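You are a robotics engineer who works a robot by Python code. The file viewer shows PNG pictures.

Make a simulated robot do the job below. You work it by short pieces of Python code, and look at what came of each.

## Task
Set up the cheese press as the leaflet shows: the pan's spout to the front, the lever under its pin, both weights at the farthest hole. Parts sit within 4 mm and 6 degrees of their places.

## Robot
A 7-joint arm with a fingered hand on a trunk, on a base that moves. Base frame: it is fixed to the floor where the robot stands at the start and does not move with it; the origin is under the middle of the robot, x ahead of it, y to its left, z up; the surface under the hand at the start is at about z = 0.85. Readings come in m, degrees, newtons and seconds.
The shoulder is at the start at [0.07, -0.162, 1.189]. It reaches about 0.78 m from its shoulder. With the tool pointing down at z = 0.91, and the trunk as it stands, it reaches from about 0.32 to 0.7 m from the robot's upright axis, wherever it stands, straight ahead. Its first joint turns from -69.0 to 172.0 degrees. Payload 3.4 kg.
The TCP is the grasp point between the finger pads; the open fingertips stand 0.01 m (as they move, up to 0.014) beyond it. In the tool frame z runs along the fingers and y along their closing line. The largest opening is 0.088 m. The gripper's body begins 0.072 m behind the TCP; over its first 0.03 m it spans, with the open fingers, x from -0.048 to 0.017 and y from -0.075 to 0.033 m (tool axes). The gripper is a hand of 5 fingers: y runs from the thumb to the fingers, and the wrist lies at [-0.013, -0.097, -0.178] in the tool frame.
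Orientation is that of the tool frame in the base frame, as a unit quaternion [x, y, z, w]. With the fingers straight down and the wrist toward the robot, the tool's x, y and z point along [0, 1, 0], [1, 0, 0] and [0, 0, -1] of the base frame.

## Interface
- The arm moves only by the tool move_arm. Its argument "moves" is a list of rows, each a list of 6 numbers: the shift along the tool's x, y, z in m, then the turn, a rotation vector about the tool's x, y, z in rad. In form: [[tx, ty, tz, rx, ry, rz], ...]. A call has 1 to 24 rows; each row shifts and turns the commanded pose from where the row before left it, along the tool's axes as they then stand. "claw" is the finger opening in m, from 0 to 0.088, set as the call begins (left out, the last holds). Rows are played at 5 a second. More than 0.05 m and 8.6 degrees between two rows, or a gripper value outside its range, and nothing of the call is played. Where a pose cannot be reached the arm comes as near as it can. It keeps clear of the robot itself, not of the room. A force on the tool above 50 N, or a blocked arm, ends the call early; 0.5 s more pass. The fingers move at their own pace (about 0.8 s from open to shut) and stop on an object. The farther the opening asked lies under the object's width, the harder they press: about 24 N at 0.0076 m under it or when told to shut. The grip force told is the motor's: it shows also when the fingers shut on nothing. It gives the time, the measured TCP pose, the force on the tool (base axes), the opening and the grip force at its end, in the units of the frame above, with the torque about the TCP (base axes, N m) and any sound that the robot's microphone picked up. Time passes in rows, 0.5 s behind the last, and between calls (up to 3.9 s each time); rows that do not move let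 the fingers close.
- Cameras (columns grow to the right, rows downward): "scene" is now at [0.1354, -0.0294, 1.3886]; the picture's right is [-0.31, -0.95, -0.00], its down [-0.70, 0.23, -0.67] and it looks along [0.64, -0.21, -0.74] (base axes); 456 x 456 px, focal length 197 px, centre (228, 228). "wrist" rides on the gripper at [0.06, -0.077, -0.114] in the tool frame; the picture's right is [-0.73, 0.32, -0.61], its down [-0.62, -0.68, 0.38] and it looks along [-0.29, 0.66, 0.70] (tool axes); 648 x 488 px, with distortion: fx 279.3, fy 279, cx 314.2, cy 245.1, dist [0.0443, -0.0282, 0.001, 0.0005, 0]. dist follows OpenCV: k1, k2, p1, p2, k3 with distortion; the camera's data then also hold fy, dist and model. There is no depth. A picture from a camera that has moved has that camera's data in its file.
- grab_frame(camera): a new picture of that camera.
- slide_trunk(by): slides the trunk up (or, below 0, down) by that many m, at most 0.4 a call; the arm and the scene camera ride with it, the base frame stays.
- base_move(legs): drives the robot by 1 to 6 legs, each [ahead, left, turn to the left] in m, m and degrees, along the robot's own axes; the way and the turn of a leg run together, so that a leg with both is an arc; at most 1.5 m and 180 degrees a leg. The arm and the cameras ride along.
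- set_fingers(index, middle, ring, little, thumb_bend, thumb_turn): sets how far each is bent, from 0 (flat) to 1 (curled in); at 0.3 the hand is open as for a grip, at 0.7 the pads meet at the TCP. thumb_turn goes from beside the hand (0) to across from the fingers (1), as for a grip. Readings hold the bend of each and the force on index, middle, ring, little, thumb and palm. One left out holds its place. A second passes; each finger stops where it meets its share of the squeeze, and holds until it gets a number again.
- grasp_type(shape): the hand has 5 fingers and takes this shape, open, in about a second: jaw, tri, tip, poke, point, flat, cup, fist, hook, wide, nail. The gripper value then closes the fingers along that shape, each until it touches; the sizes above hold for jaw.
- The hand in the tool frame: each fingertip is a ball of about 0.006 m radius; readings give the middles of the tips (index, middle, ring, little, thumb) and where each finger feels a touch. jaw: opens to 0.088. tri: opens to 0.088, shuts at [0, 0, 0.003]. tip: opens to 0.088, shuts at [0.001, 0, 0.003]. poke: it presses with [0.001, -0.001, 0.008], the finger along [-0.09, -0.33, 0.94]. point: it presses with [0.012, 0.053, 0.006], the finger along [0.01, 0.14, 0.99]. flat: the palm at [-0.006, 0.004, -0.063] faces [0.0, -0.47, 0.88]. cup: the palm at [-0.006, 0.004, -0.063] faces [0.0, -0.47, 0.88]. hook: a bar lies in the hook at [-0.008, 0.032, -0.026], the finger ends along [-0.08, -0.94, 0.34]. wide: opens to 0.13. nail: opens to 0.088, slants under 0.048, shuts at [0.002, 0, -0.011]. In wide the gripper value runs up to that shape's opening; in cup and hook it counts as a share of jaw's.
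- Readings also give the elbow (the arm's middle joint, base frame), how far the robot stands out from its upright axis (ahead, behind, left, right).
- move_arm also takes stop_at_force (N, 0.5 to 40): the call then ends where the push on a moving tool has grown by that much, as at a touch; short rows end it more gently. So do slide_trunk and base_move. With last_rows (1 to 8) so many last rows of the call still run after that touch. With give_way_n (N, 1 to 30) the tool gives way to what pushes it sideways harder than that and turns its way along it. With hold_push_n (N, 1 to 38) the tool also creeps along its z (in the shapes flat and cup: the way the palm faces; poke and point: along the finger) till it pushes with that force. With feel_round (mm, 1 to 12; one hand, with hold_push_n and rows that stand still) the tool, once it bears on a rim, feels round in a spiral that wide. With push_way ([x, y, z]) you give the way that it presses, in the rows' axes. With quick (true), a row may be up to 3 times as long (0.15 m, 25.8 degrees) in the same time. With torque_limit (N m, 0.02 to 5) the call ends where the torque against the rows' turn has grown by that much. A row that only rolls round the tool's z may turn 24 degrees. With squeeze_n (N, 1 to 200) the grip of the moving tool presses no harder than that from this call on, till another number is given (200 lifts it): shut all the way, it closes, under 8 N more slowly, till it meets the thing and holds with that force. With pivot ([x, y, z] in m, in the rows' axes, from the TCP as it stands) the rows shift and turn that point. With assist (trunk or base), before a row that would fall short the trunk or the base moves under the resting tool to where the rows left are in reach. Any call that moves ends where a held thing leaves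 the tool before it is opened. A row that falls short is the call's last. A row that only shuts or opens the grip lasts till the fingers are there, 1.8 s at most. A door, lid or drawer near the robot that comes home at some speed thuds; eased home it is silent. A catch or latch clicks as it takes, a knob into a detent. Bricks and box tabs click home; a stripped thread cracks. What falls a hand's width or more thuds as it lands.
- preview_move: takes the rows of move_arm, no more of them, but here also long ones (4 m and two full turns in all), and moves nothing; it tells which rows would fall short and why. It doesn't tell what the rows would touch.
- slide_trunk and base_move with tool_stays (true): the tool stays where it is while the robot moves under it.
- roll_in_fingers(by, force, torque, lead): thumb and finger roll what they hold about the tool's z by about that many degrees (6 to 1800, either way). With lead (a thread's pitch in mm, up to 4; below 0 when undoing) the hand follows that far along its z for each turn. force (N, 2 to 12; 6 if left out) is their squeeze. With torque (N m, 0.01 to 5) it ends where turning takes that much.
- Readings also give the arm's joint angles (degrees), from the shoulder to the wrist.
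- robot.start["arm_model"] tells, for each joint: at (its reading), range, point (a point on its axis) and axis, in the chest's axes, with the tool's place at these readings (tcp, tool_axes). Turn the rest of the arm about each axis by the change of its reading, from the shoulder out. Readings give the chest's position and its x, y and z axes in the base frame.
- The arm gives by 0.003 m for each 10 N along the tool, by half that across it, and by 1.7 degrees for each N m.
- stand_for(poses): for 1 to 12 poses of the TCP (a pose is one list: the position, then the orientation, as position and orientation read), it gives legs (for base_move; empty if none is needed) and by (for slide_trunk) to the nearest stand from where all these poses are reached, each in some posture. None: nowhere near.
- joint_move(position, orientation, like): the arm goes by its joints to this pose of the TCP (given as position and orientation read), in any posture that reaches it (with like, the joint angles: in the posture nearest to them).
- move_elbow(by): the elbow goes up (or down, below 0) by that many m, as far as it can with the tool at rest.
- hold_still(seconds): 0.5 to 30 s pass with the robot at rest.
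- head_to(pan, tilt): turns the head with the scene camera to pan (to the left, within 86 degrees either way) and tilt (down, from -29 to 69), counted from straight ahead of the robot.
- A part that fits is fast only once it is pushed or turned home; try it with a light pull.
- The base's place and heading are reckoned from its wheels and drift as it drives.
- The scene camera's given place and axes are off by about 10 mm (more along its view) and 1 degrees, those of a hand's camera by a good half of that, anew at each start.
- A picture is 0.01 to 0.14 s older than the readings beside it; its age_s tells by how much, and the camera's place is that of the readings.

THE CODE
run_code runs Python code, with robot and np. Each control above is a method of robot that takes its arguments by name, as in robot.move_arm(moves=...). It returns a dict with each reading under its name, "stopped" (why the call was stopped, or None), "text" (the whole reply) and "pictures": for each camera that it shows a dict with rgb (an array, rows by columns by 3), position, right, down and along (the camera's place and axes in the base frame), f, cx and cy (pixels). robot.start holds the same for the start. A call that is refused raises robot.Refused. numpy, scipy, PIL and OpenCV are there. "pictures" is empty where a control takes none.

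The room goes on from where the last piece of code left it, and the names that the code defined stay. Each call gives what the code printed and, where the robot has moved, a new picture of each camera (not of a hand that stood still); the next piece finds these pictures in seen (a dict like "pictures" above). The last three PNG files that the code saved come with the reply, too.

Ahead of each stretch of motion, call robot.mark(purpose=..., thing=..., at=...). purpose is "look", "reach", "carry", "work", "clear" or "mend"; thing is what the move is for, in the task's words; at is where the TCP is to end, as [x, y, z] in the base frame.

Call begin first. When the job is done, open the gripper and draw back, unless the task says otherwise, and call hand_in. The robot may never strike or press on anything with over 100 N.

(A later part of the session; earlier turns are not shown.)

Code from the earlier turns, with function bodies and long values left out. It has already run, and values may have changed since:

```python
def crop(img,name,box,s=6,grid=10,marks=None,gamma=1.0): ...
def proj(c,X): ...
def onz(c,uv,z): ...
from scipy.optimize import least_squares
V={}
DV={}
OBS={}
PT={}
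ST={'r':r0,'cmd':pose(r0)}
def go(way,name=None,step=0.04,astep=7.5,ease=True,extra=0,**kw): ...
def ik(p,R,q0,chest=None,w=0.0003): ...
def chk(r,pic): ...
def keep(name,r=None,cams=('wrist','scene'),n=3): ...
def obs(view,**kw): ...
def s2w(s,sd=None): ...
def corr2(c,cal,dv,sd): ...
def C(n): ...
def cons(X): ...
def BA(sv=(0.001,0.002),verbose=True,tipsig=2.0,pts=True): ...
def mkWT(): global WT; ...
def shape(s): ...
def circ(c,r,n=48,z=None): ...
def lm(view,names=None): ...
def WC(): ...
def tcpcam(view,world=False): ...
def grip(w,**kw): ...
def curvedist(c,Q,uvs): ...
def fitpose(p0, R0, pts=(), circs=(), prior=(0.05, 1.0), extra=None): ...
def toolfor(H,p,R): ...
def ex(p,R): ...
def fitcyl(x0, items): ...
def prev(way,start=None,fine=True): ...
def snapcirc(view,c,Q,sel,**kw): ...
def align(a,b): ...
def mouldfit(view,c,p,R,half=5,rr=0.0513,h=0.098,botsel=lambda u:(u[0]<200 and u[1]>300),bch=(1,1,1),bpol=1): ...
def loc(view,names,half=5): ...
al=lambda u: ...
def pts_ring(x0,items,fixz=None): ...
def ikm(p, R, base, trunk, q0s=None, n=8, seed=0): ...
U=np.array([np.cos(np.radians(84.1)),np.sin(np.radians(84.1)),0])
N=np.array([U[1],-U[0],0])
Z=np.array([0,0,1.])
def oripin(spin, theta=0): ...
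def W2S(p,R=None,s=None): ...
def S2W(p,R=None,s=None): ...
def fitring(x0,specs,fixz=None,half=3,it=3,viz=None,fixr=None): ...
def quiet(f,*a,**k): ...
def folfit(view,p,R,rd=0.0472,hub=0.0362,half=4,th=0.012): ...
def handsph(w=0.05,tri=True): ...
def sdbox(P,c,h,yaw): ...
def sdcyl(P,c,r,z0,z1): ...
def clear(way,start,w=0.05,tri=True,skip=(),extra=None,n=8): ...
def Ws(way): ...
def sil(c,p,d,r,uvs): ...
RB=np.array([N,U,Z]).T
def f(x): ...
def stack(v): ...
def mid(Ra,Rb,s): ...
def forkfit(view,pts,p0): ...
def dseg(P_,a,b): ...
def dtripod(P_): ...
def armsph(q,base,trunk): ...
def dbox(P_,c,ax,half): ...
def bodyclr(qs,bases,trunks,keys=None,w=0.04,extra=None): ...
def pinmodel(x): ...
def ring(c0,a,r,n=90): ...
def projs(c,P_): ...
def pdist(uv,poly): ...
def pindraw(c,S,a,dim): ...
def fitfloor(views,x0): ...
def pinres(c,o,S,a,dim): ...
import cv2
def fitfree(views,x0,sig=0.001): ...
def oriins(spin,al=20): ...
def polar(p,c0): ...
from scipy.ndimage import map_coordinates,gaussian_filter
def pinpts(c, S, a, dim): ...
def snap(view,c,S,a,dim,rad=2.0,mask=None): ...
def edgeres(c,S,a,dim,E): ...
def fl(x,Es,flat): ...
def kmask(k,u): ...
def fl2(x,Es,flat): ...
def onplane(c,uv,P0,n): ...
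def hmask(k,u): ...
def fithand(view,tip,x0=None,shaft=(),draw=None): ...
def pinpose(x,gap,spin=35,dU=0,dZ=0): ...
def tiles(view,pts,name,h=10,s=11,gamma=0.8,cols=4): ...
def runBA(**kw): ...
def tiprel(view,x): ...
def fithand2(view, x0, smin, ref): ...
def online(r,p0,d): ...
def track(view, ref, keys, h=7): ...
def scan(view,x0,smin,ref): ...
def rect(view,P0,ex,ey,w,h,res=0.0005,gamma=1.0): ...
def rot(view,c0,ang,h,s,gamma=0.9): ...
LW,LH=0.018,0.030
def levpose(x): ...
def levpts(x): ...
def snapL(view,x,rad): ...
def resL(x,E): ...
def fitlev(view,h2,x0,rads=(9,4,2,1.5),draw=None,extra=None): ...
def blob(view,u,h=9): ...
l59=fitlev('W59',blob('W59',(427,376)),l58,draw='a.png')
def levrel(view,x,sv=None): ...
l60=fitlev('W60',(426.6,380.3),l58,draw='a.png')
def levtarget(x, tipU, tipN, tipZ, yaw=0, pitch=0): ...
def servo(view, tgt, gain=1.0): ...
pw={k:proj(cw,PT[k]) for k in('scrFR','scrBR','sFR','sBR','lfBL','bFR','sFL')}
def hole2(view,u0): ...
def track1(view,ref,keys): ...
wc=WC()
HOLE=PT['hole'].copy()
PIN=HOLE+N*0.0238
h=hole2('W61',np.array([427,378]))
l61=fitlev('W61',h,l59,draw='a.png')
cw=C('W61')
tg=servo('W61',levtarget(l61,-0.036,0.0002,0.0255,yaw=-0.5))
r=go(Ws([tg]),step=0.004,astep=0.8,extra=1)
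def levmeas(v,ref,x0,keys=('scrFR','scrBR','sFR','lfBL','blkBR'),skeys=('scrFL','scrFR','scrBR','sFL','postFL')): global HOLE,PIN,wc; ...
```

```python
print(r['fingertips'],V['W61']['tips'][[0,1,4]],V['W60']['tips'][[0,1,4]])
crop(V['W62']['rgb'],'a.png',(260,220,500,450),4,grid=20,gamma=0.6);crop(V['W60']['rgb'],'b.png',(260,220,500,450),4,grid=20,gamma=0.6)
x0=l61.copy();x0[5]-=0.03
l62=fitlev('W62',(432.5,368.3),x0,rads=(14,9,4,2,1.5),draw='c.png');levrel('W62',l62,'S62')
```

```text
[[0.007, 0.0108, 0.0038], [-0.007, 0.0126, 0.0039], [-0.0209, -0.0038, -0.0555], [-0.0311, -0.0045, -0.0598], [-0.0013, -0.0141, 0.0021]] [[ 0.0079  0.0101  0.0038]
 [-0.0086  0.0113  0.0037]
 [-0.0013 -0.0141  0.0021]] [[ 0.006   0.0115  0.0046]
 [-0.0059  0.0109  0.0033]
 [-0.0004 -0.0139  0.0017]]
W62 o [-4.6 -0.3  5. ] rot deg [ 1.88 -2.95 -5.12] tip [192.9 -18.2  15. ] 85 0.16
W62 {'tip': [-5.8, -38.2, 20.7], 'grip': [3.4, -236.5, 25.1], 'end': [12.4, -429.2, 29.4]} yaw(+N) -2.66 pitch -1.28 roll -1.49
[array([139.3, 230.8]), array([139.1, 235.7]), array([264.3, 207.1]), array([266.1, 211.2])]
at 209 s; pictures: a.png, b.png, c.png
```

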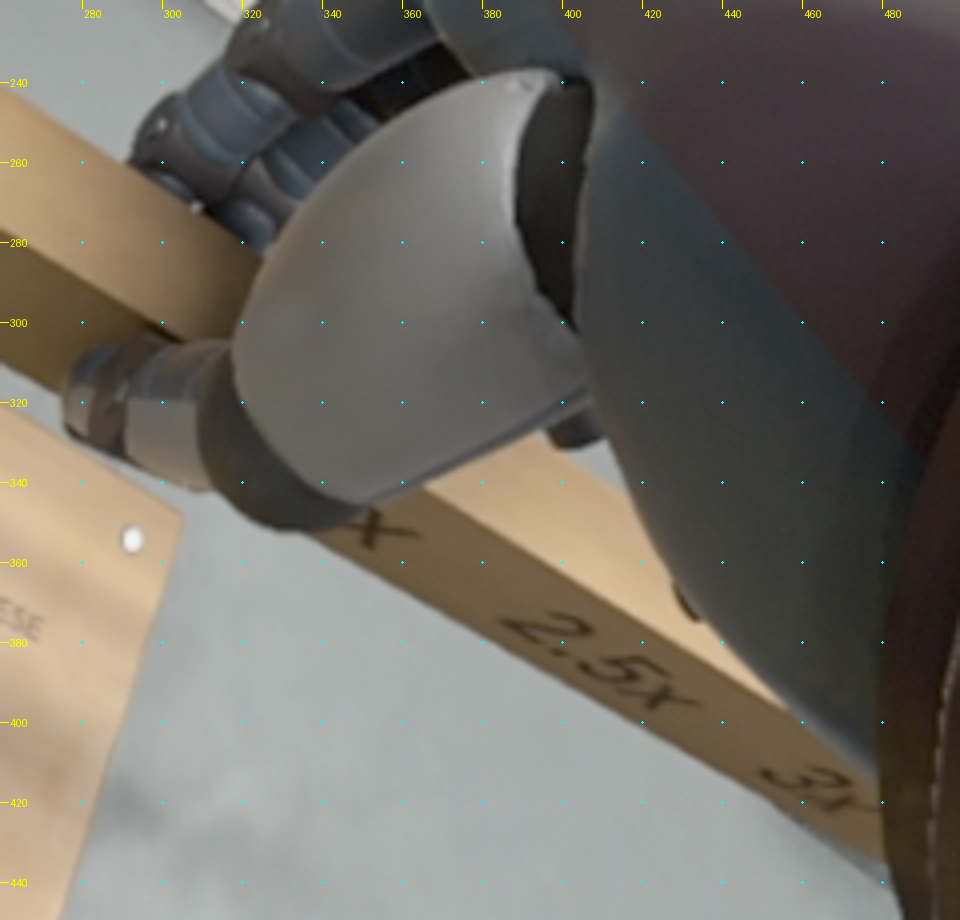

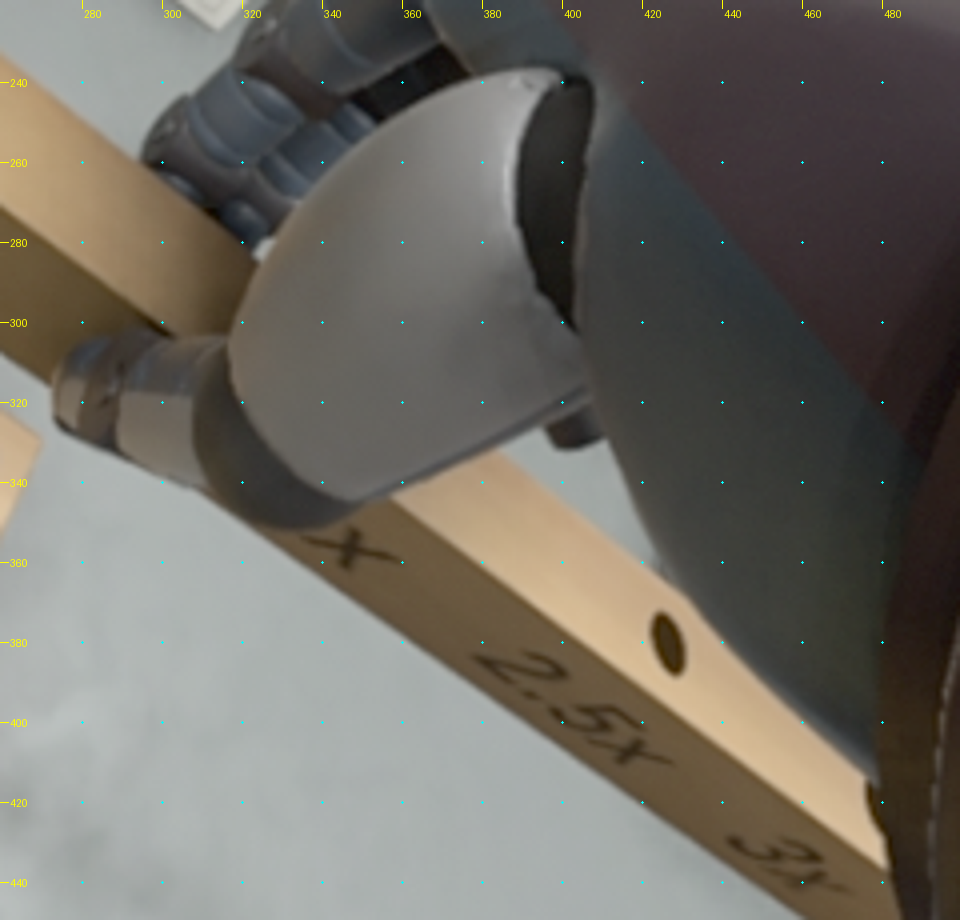

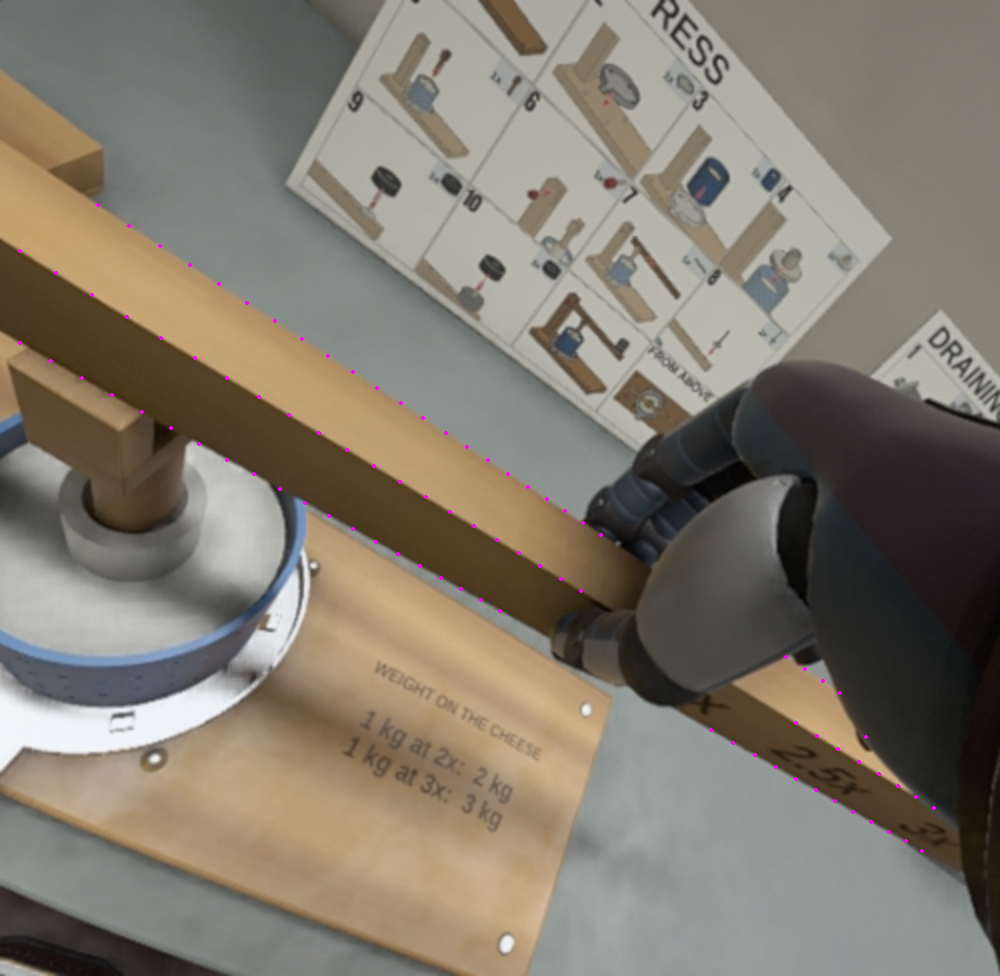

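```python
def atfork(view,x):
    p,R=tcpcam(view,True);o,Rl=levpose(x);a=RB.T@(p+R@o-PIN);d=RB.T@R@Rl[:,0];return (a+d*(-0.113-a[1])/d[1])*1000
print(atfork('W62',l62))
tg=servo('W62',levtarget(l62,-0.037,-0.0016,0.026,yaw=-2.2))
r=go(Ws([tg]),step=0.003,astep=0.8,extra=1);keep('63')
def levmeas(v,ref,x0,keys=('scrFR','scrBR','sFR','lfBL','blkBR'),skeys=('scrFL','scrFR','scrBR','sFL','postFL')):
    global wc,HOLE,PIN
    cw=C('W'+v);ks=[k for k in keys if 'W'+ref in OBS[k] and (lambda u:5<u[0]<640 and 5<u[1]<482)(proj(cw,PT[k]))]
    track1('W'+v,'W'+ref,ks);track1('S'+v,'S'+ref,[k for k in skeys if 'S'+ref in OBS[k]])
    runBA(verbose=False);wc=WC();HOLE=PT['hole'].copy();PIN=HOLE+N*0.0238
    print({k:(proj(C('W'+v),PT[k])-OBS[k]['W'+v]).round(1).tolist() for k in ks})
    x=fitlev2('W'+v,x0);levrel('W'+v,x,'S'+v);print('at fork',atfork('W'+v,x).round(1));return x
# the "2.5x" print as the mark along the lever
o_,R_=levpose(l60);ys,xs=np.mgrid[-0.009:0.009:0.0005,-0.125:-0.07:0.0005]
def facepatch(view,x,dx=0):
    o,R=levpose(x);G=o+np.stack([xs+dx,np.full_like(xs,-LW/2),ys],-1)@R.T;uv=proj(wc,G.reshape(-1,3)).reshape(*xs.shape,2).astype(np.float32)
    a=cv2.remap(V[view]['rgb'].astype(np.float32).mean(2),uv[...,0],uv[...,1],cv2.INTER_LINEAR);a=a-gaussian_filter(a,4);return a/a.std()
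TPL=facepatch('W60',l60)
def fitlev2(view,x0,draw=None):
    x=x0.copy();ox=x[0]
    for rad in(14,9,4,2,1.5,1.5):
        E=snapL(view,x,rad);s=least_squares(lambda x:np.r_[resL(x,E)/0.5,(x[0]-ox)/0.0001,(x[1]+0.0007)/0.0005,x[3]/0.05],x,loss='cauchy',x_scale=[1e-3]*3+[.01]*3);x=s.x
        if rad<=2:
            ds=np.arange(-0.005,0.005,0.0002);sc=[(facepatch(view,x,d)*TPL).mean() for d in ds];x[0]+=ds[np.argmax(sc)];ox=x[0]
    o,R=levpose(x);print(view,'o',(o*1000).round(1),'rot deg',np.degrees(x[3:]).round(2),'match',round(float(max(sc)),2),len(E))
    if draw: crop(V[view]['rgb'],draw,(0,0,500,488),2,grid=0,gamma=0.8,marks=[proj(wc,m[1]) for m in levpts(x)])
    return x
l63=levmeas('63','62',l62)
crop(V['W63']['rgb'],'a.png',(0,60,240,300),4,grid=20,gamma=0.7);crop(V['S63']['rgb'],'b.png',(112,210,192,262),13,grid=5,gamma=0.8)
```

```text
[  -2.3634 -113.       22.3396]
t 209.9 p [ 0.4305 -0.1623  1.1136] err mm [0.2 0.8 0.7] deg [ 0.1 -0.2 -0. ] F [0.4, 0.3, -1.4] T [-0.05, 0.0, -0.05] w 0.0104 g 15.8 ff [9.4, 6.5, 0.0, 0.0, 16.0, 0.0] stopped None
   q [95.8, 25.5, -127.3, 115.0, -143.5, 67.4, -58.9] elbow [0.2984, -0.3844, 1.4344] chest [-0.0552, -0.1013, 1.4242]
   > touch: [[0.0083, 0.0067, 0.0029], [-0.0078, 0.0077, 0.0028], -, -, [-0.0003, -0.0108, 0.0032]]
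   > joints allow a turn about the tool's z of: [120.0, -70.0]
{'scrBR': [-0.0, 0.2], 'sFR': [-0.0, -0.3], 'lfBL': [0.5, -0.0], 'blkBR': [-0.6, 0.4]}
W63 o [-2.4 -0.8  5.1] rot deg [ 1.35 -2.96 -3.03] match 0.97 87
W63 {'tip': [3.1, -33.5, 25.2], 'grip': [4.7, -232.0, 24.7], 'end': [6.2, -425.0, 24.2]} yaw(+N) -0.45 pitch 0.16 roll 0.46
[array([137.5, 227.7]), array([137.1, 232.7]), array([263.5, 209.7]), array([265.1, 214.1])]
at fork [   3.8 -113.    25. ]
at 210 s; pictures: scene, wrist, a.png, b.png
```

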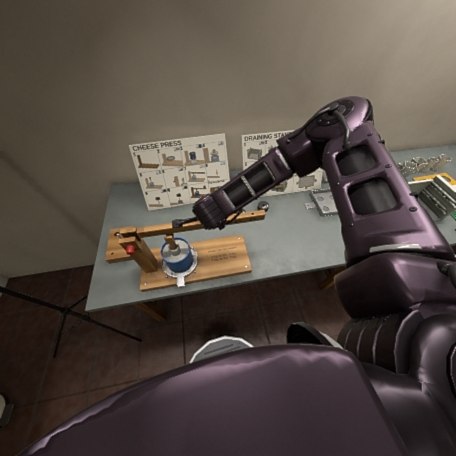

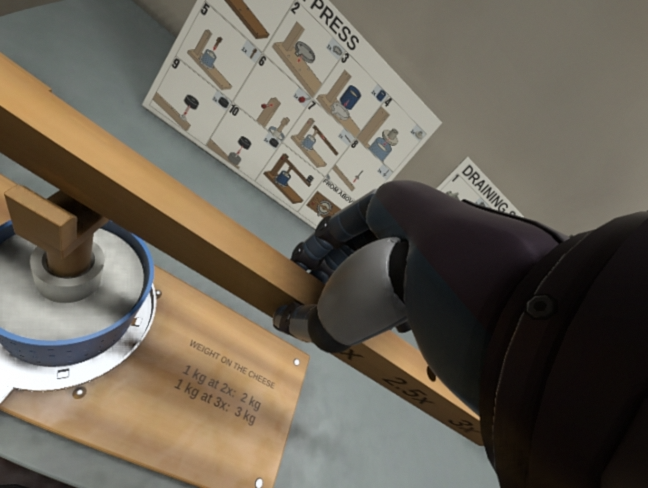

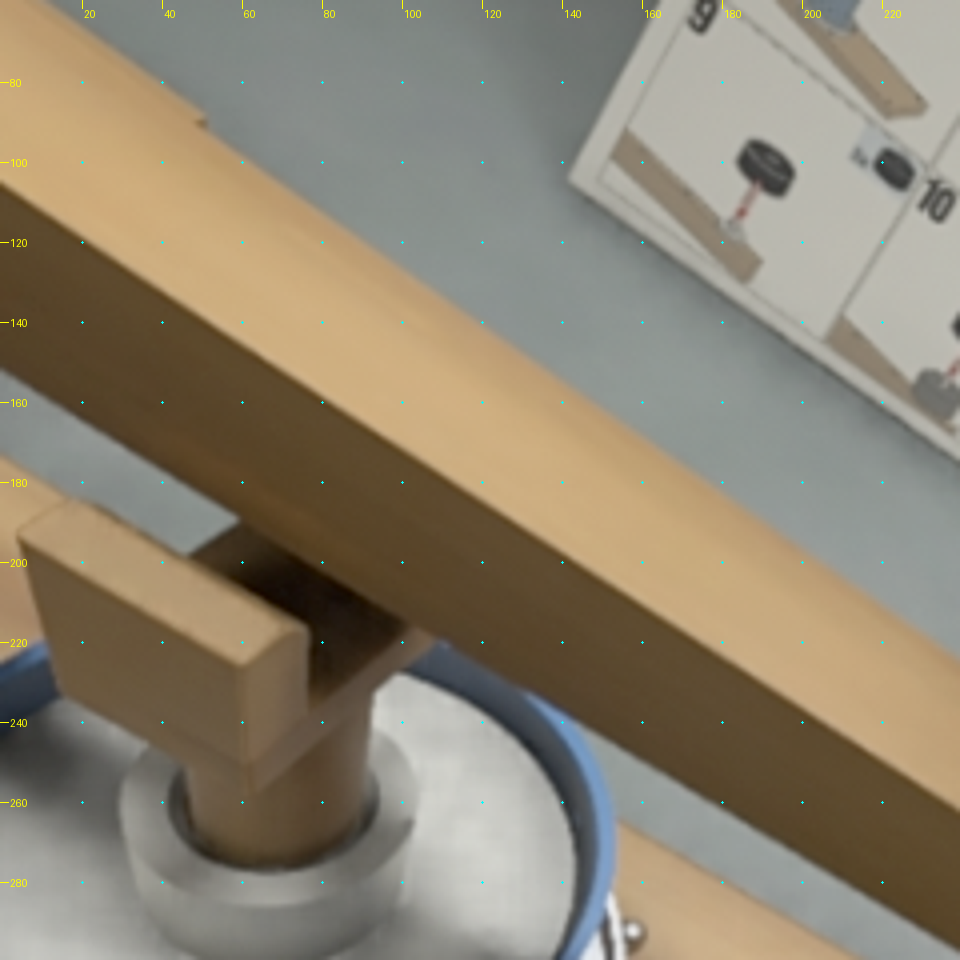

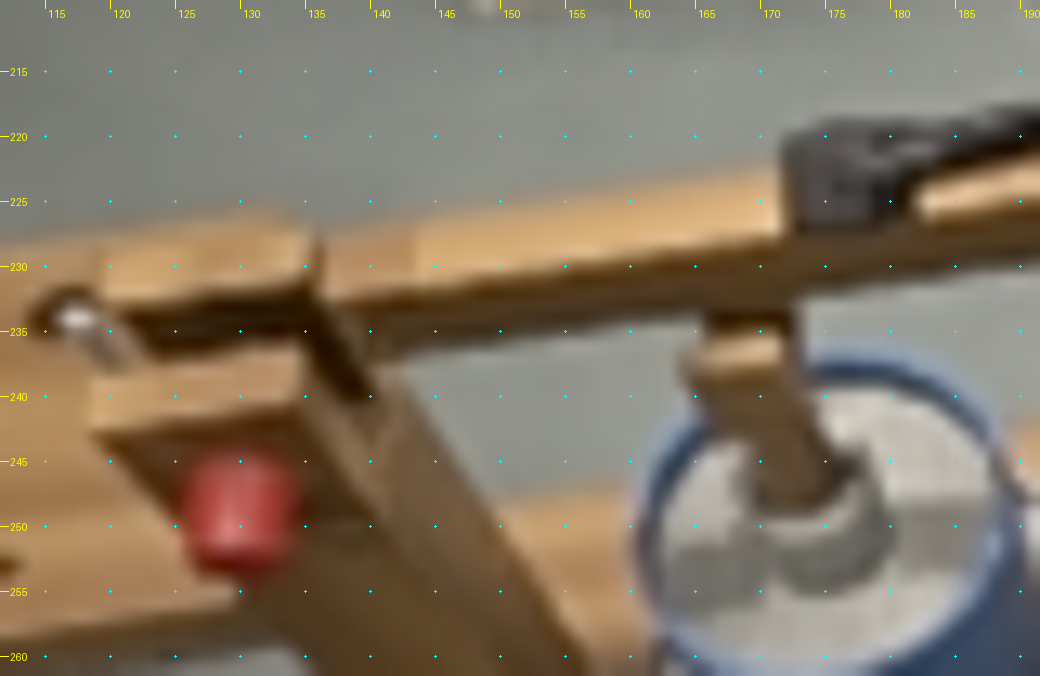

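```python
OBS['blkBR'].pop('W63',None);cw=C('W63')
F=[RB.T@(onz(cw,px,1.0903)-PIN)*1000 for px in((3.8,193.8),(60,225.8))];print(np.round(F,1));fN=np.mean(F,0)[0]+18.8;print('fork N',fN)
tgN=(fN-0.4)/1000
t1=servo('W63',levtarget(l63,-0.035,tgN-0.0006,0.0245,yaw=-0.45));t2=(t1[0]-Z*0.0225,t1[1])
r=go(Ws([t1,t2]),step=0.004,astep=0.8,ease=False,stop_at_force=3,extra=1);keep('64')
if r['stopped']: ST['cmd']=W2S(online(r,t1[0],-Z),t1[1])
l64=levmeas('64','63',l63,keys=('scrBR','sFR','lfBL'))
crop(V['W64']['rgb'],'a.png',(0,40,240,280),4,grid=20,gamma=0.7);crop(V['S64']['rgb'],'b.png',(112,210,192,262),13,grid=5,gamma=0.8)
```

```text
[[ -18.4 -102.3    7.2]
 [ -17.9 -124.9    7.2]]
fork N 0.6122545824535699
t 211.8 p [ 0.4266 -0.1621  1.0895] err mm [-0.   2.1 -0.7] deg [-0.   0.2  0.2] F [-0.1, -0.4, -1.7] T [-0.02, 0.02, 0.0] w 0.0103 g 15.8 ff [9.4, 6.4, 0.0, 0.0, 15.9, 0.1] stopped None
   q [92.6, 24.8, -128.1, 113.0, -145.8, 66.9, -58.1] elbow [0.2985, -0.3791, 1.4194] chest [-0.0552, -0.1012, 1.4242]
   > touch: [[0.0082, 0.0072, 0.0032], [-0.0072, 0.0079, 0.0031], -, -, [0.0001, -0.0108, 0.0031]]
   > joints allow a turn about the tool's z of: [120.0, -80.0]
{'scrBR': [-0.0, -0.0], 'sFR': [-0.1, 0.0], 'lfBL': [0.0, -0.1]}
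W64 o [-2.2 -0.7  5.2] rot deg [ 1.21 -3.08 -2.6 ] match 0.97 73
W64 {'tip': [1.7, -34.7, 0.7], 'grip': [1.7, -233.2, 1.7], 'end': [1.8, -426.2, 2.7]} yaw(+N) -0.02 pitch -0.29 roll -0.07
[array([140.9, 232.5]), array([140.5, 237.4]), array([263.2, 214.9]), array([264.8, 219.2])]
at fork [   1.7 -113.     1.1]
at 212 s; pictures: scene, wrist, a.png, b.png
```

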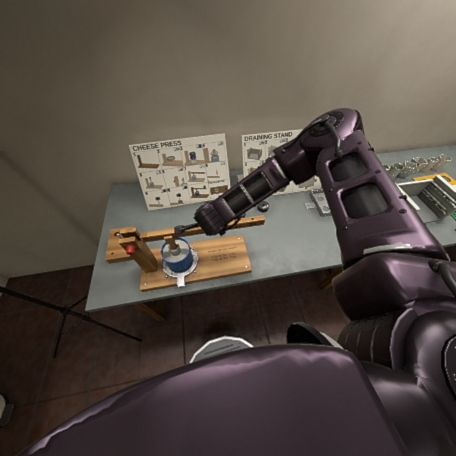

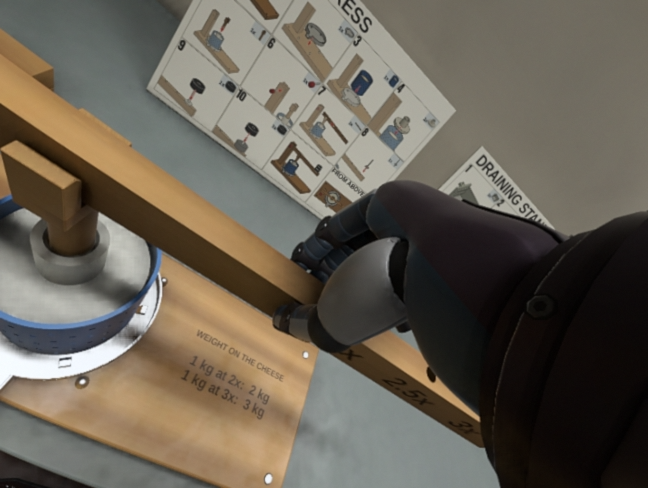

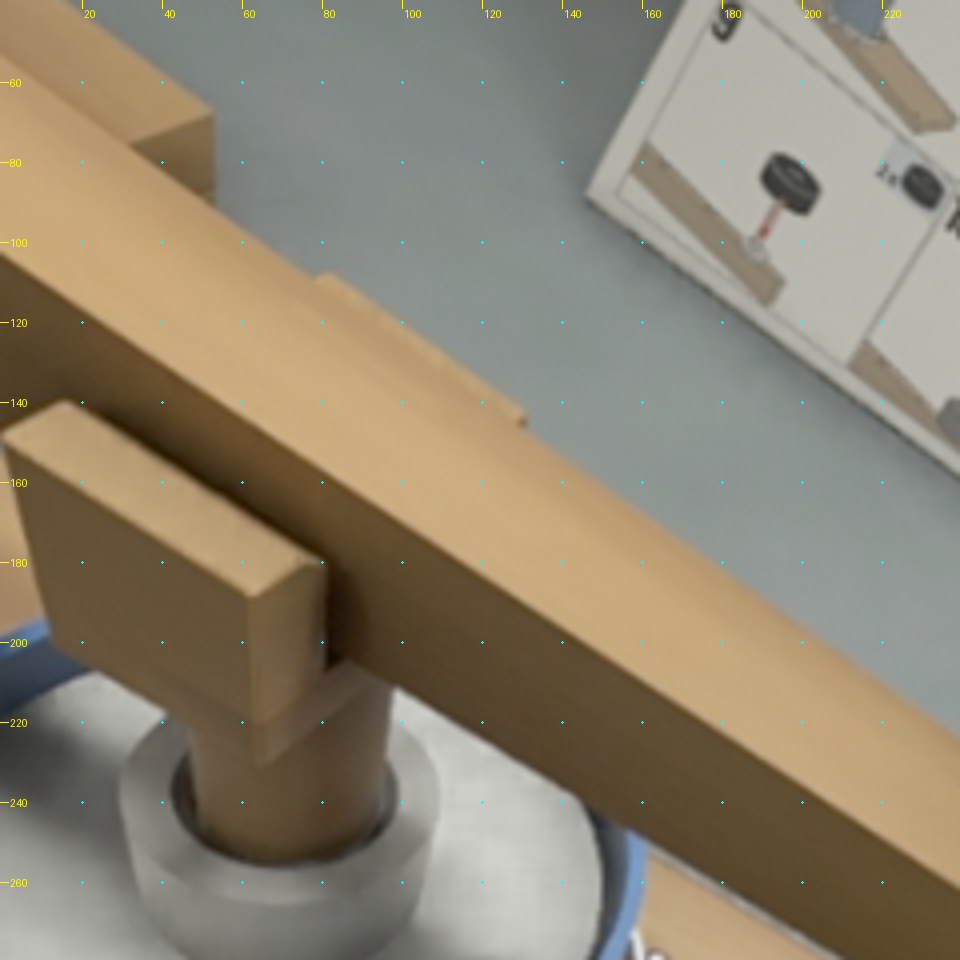

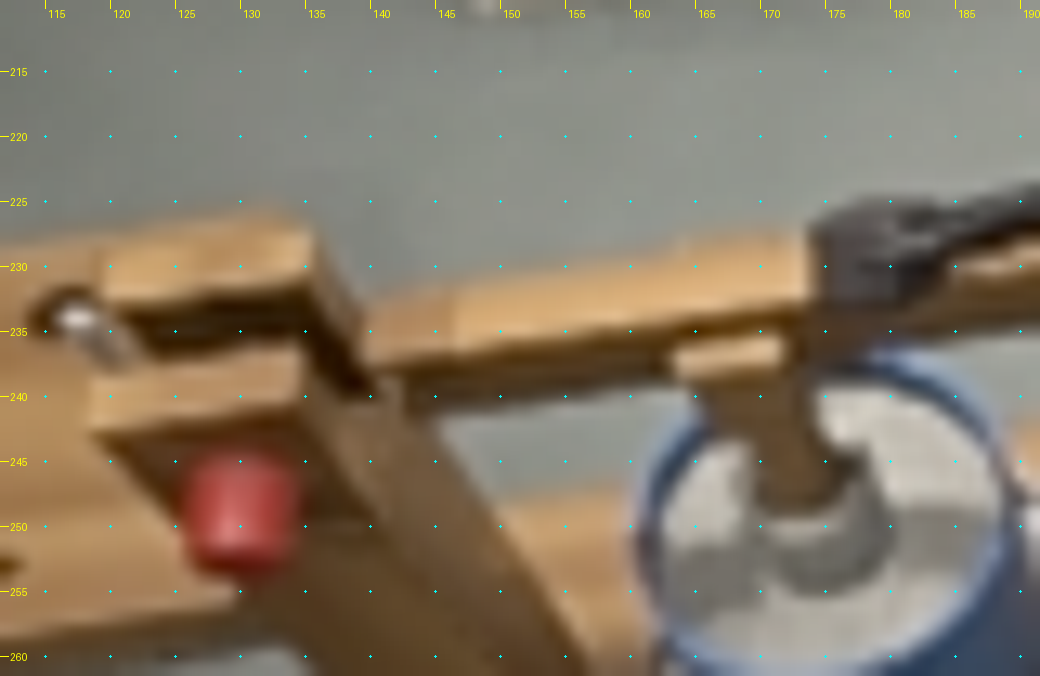

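```python
def edgeoff(view,A,B,n=9):
    c=C(view);im=V[view]['rgb'].astype(float).mean(2);out=[];ts=np.arange(-2.5,2.51,0.05)
    for s_ in np.linspace(0,1,n):
        u=proj(c,A*(1-s_)+B*s_);pr=map_coordinates(im,[u[1]+ts,u[0]+0*ts],order=3);g=-(pr[20:]-pr[:-20]);g=np.clip(g-0.4*g.max(),0,None);out.append((g*ts[10:-10]).sum()/g.sum())
    return np.round(np.median(out),2)
def scenecheck(v,x):
    p,R=tcpcam('W'+v,True);o,Rl=levpose(x);P_=lambda s_:p+R@(o+Rl@np.array([s_,-LW/2,-LH/2]))
    c=C('S'+v);mmN=(proj(c,PIN+N*0.001)-proj(c,PIN))[1];mmZ=(proj(c,PIN+Z*0.001)-proj(c,PIN))[1]
    print(v,'px/mm N,Z',mmN.round(2),mmZ.round(2),'post',edgeoff('S'+v,PT['postFL']-U*0.005,PT['postFR']+U*0.005),edgeoff('S'+v,PT['postBRi']+U*0.005,PT['postBRi']+U*0.035),'lever tip',edgeoff('S'+v,P_(0.15),P_(0.175)),edgeoff('S'+v,P_(0.18),P_(0.195)),'end',edgeoff('S'+v,P_(-0.165),P_(-0.188)))
scenecheck('60',l60);scenecheck('61',l61);scenecheck('63',l63);scenecheck('64',l64)
cw=C('W64');print([(RB.T@(onz(cw,px,1.0903)-PIN)*1000).round(1) for px in((0,148.5),(62,188.8),(82.5,107),(131,143.5))])
```

```text
60 px/mm N,Z -0.27 -0.17 post 0.36 0.45 lever tip -0.01 -0.07 end -0.1
61 px/mm N,Z -0.27 -0.17 post 0.39 0.46 lever tip 0.15 0.22 end 0.14
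63 px/mm N,Z -0.27 -0.17 post 0.34 0.42 lever tip 0.09 -0.0 end -0.04
64 px/mm N,Z -0.27 -0.17 post 0.34 0.4 lever tip 0.02 -0.05 end 0.04
[array([ -17.5, -101.9,    7.2]), array([ -17.8, -124.9,    7.2]), array([  20.3, -101.6,    7.2]), array([  19.5, -124.8,    7.2])]
at 212 s; pictures: none, as the robot has not moved
```

```python
pc,Rc=S2W(*ST['cmd']);t1=pc-N*0.002+U*0.005-Z*0.0006;t2=t1+U*0.019
r=go(Ws([(t1,Rc),(t2,Rc)]),step=0.003,ease=False,stop_at_force=2.5,extra=1);keep('65')
if r['stopped']: ST['cmd']=W2S(online(r,t1,U),Rc)
l65=levmeas('65','64',l64,keys=('scrBR','sFR','lfBL'));scenecheck('65',l65)
crop(V['W65']['rgb'],'a.png',(0,40,240,280),4,grid=20,gamma=0.7);crop(V['S65']['rgb'],'b.png',(112,210,192,262),13,grid=5,gamma=0.8)
```

```text
t 214.0 p [ 0.4278 -0.1405  1.0919] err mm [ 0.4 -0.4  2.3] deg [-0.1 -0.   0. ] F [0.2, 0.7, -1.0] T [-0.01, 0.0, 0.0] w 0.0103 g 16.1 ff [9.5, 6.3, 0.0, 0.0, 15.8, 0.1] stopped None
   q [91.8, 21.2, -126.5, 111.4, -144.1, 68.7, -57.5] elbow [0.3069, -0.3606, 1.4169] chest [-0.0552, -0.1007, 1.4242]
   > touch: [[0.0082, 0.0067, 0.0034], [-0.0066, 0.0079, 0.0029], -, -, [0.0006, -0.0103, 0.0029]]
   > joints allow a turn about the tool's z of: [110.0, -80.0]
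{'scrBR': [-0.0, -0.0], 'sFR': [-0.1, -0.1], 'lfBL': [0.2, 0.0]}
W65 o [-3.4 -1.   4.9] rot deg [ 1.77 -2.33 -2.82] match 0.96 83
W65 {'tip': [-2.0, -12.9, 4.8], 'grip': [-1.3, -211.4, 3.1], 'end': [-0.6, -404.4, 1.4]} yaw(+N) -0.2 pitch 0.5 roll -0.62
[array([133. , 233.7]), array([132.5, 238.7]), array([257. , 216.5]), array([258.5, 220.8])]
at fork [  -1.6 -113.     3.9]
65 px/mm N,Z -0.27 -0.17 post 0.32 0.45 lever tip 0.24 0.19 end 0.16
at 214 s; pictures: scene, wrist, a.png, b.png
```

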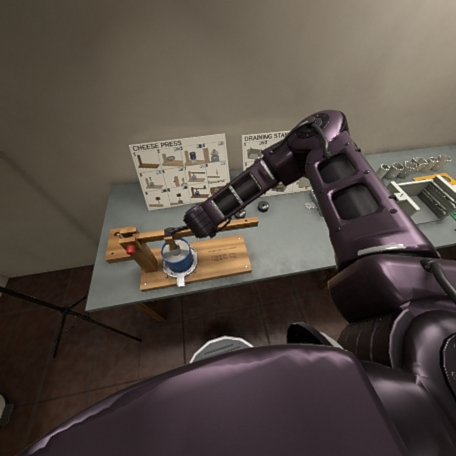

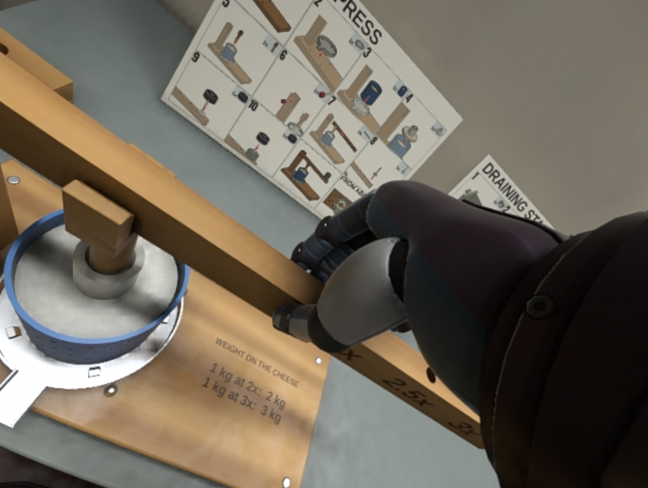

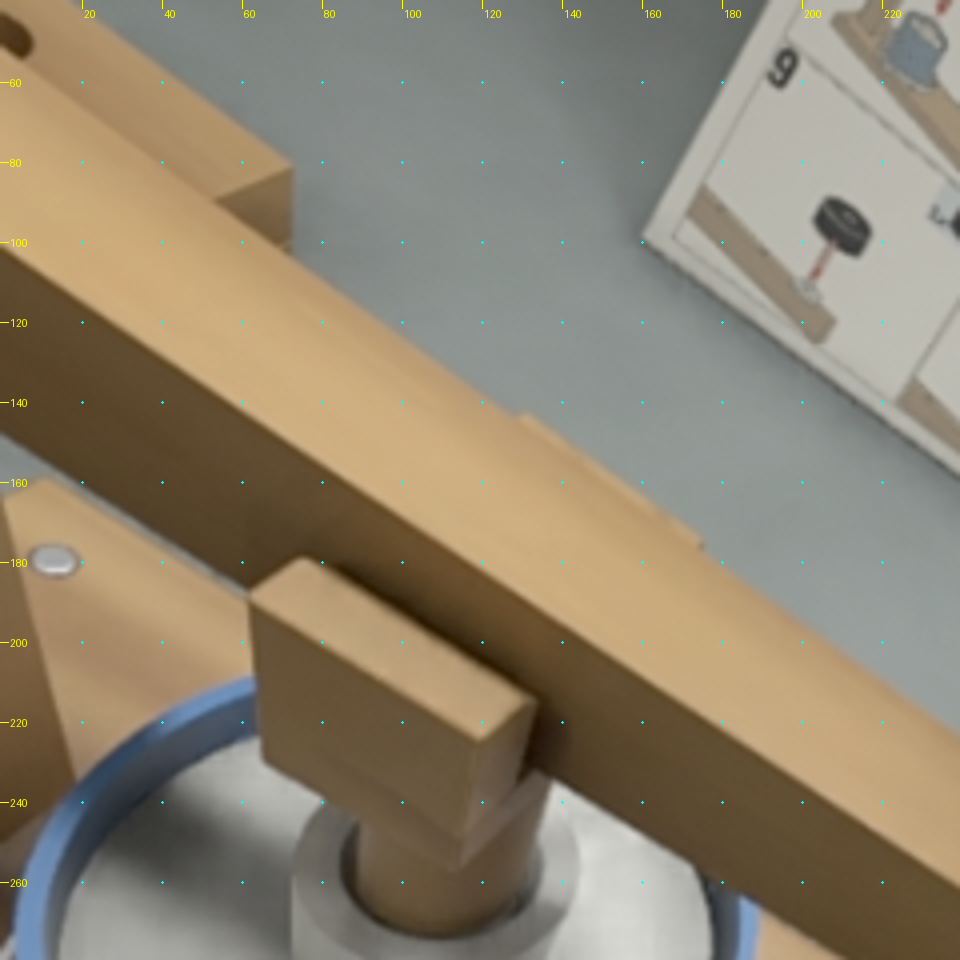

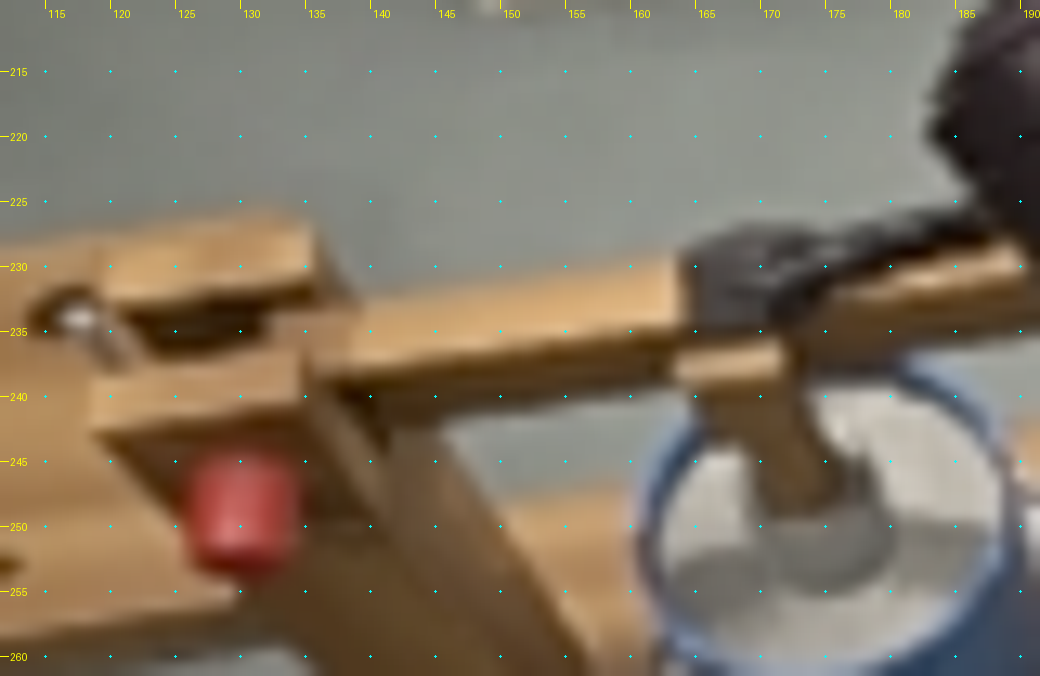

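```python
pc,Rc=S2W(*ST['cmd']);t1=pc+N*0.0006+U*0.003-Z*0.0036;t2=t1+U*0.030
r=go(Ws([(t1,Rc),(t2,Rc)]),step=0.0025,ease=False,stop_at_force=3.5,extra=1);keep('66')
if r['stopped']: ST['cmd']=W2S(online(r,t1,U),Rc)
l66=levmeas('66','65',l65,keys=('scrBR','sFR','lfBL'));scenecheck('66',l66)
crop(V['W66']['rgb'],'a.png',(0,40,240,280),4,grid=20,gamma=0.7);crop(V['S66']['rgb'],'b.png',(112,210,192,262),13,grid=5,gamma=0.8)
```

```text
t 216.5 p [ 0.4301 -0.1227  1.088 ] err mm [ -1.6 -15.3   2. ] deg [0.1 0.1 0.2] F [-0.2, -0.8, 0.9] T [-0.01, -0.03, 0.0] w 0.0105 g 15.9 ff [10.3, 6.4, 0.0, 0.0, 16.6, 0.0] stopped stopped in row 10: the force on the tool changed by as much as was asked; the commanded pose now lies on the row's line, as far along as the tool got
   q [90.7, 18.1, -125.4, 108.5, -142.8, 69.0, -57.7] elbow [0.307, -0.342, 1.4126] chest [-0.0555, -0.1008, 1.4243]
   > touch: [[0.0076, 0.0065, 0.0029], [-0.0065, 0.0064, 0.0028], -, -, [0.0004, -0.0108, 0.0024]]
   > joints allow a turn about the tool's z of: [110.0, -80.0]
   > stopped in row 10: the force on the tool changed by as much as was asked; the commanded pose now lies on the row's line, as far along as the tool got
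{'scrBR': [0.2, -0.1], 'sFR': [-0.2, -0.1], 'lfBL': [0.0, 0.2]}
W66 o [-2.2 -1.3  4.8] rot deg [ 0.27 -2.49 -2.56] match 0.98 75
W66 {'tip': [0.3, 6.4, 0.7], 'grip': [0.0, -192.1, -0.6], 'end': [-0.3, -385.1, -1.9]} yaw(+N) 0.09 pitch 0.38 roll 0.89
[array([127.1, 234.8]), array([126.5, 239.8]), array([251.2, 217.9]), array([252.5, 222.3])]
at fork [   0.1 -113.    -0.1]
66 px/mm N,Z -0.27 -0.17 post 0.35 0.45 lever tip 0.09 1.57 end 0.01
at 217 s; pictures: scene, wrist, a.png, b.png
```

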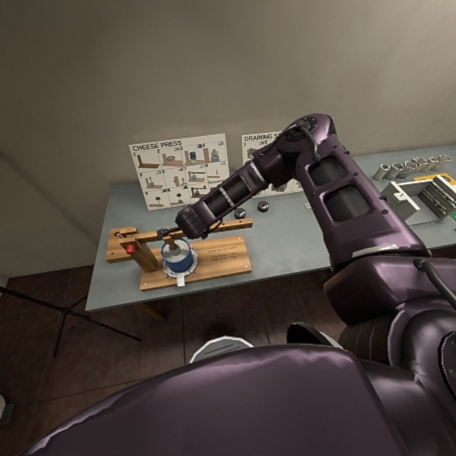

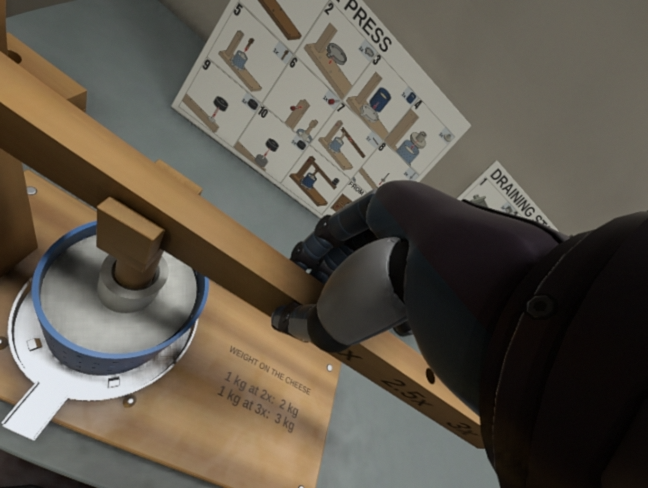

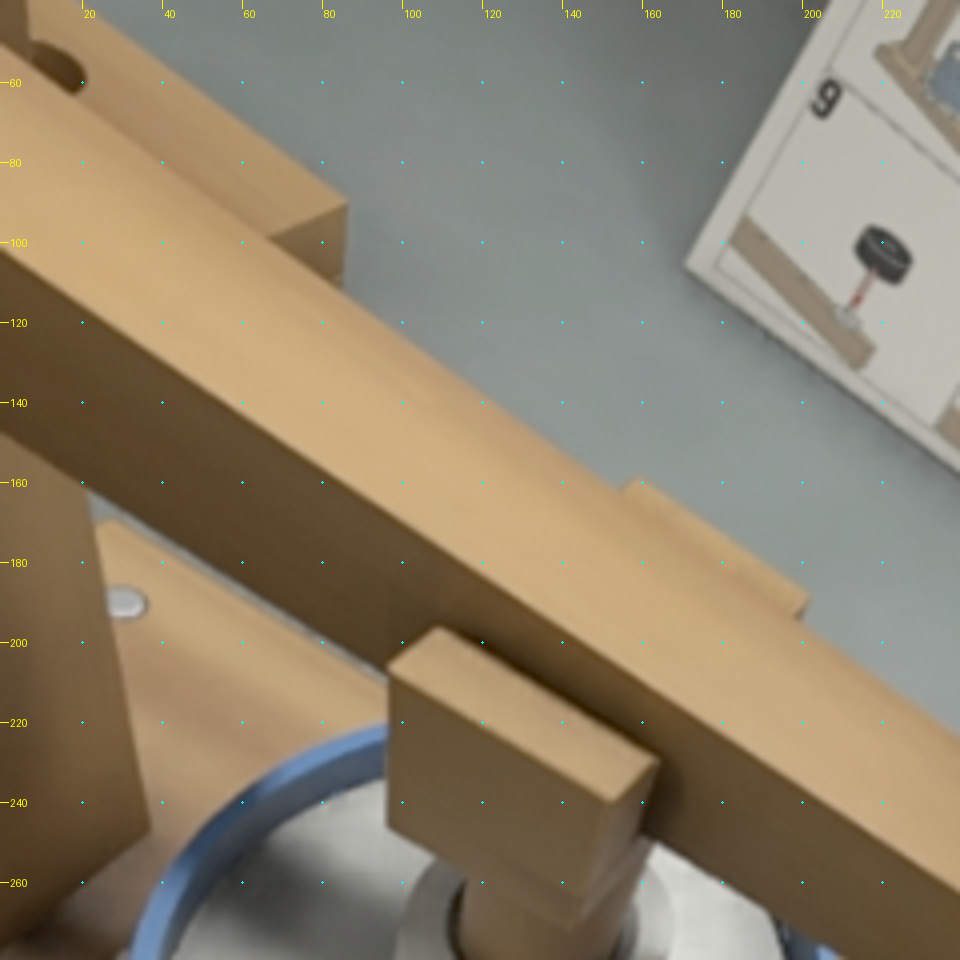

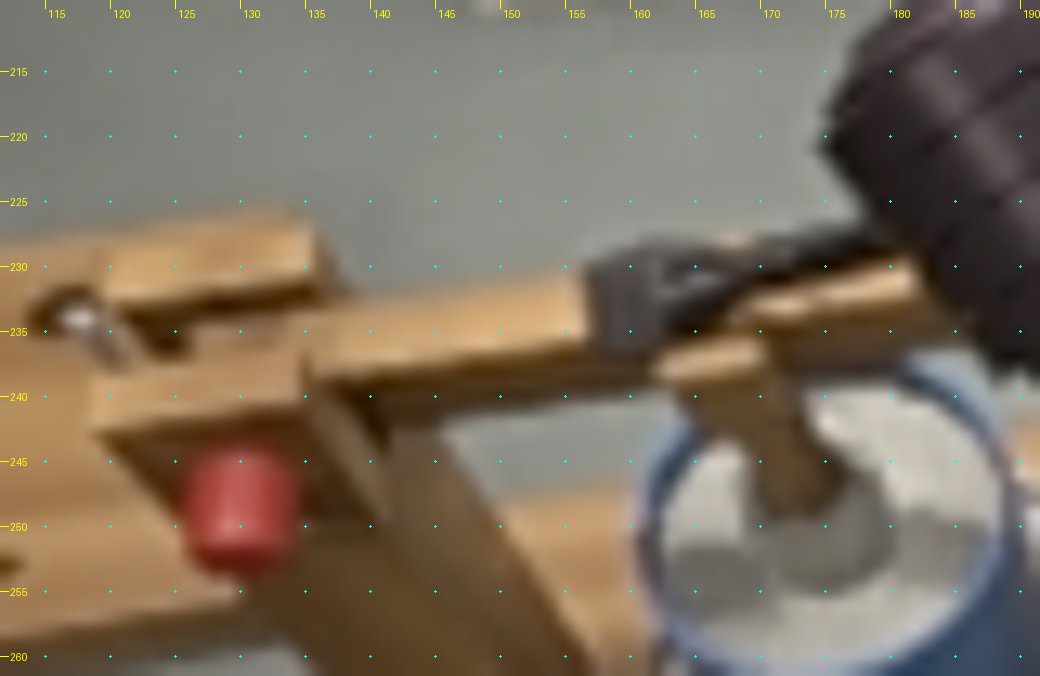

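```python
for v,pts in(('W64',((0,148.5),(62,188.8),(82.5,107),(131,143.5))),('W65',((61.3,188),(119.5,224.6),(131,142.3),(175.5,175.3))),('W66',((96.3,206.3),(152,240),(159,158.5),(202,188.5)))):
    F=np.array([RB.T@(onz(C(v),px,1.0903)-PIN)*1000 for px in pts]);print(v,F[:,:2].round(1).tolist(),F.mean(0).round(1))
crop(V['W66']['rgb'],'a.png',(20,190,220,400),4.6,grid=20,gamma=0.7)
crop(V['W65']['rgb'],'b.png',(0,180,200,390),4.6,grid=20,gamma=0.7)
```

```text
W64 [[-17.5, -101.9], [-17.7, -124.8], [20.4, -101.6], [19.6, -124.7]] [   1.2 -113.3    7.2]
W65 [[-19.6, -100.9], [-19.9, -124.0], [18.5, -100.8], [17.9, -124.1]] [  -0.8 -112.4    7.2]
W66 [[-18.8, -96.7], [-18.5, -119.4], [18.9, -96.8], [19.4, -119.5]] [   0.3 -108.1    7.2]
at 217 s; pictures: a.png, b.png
```

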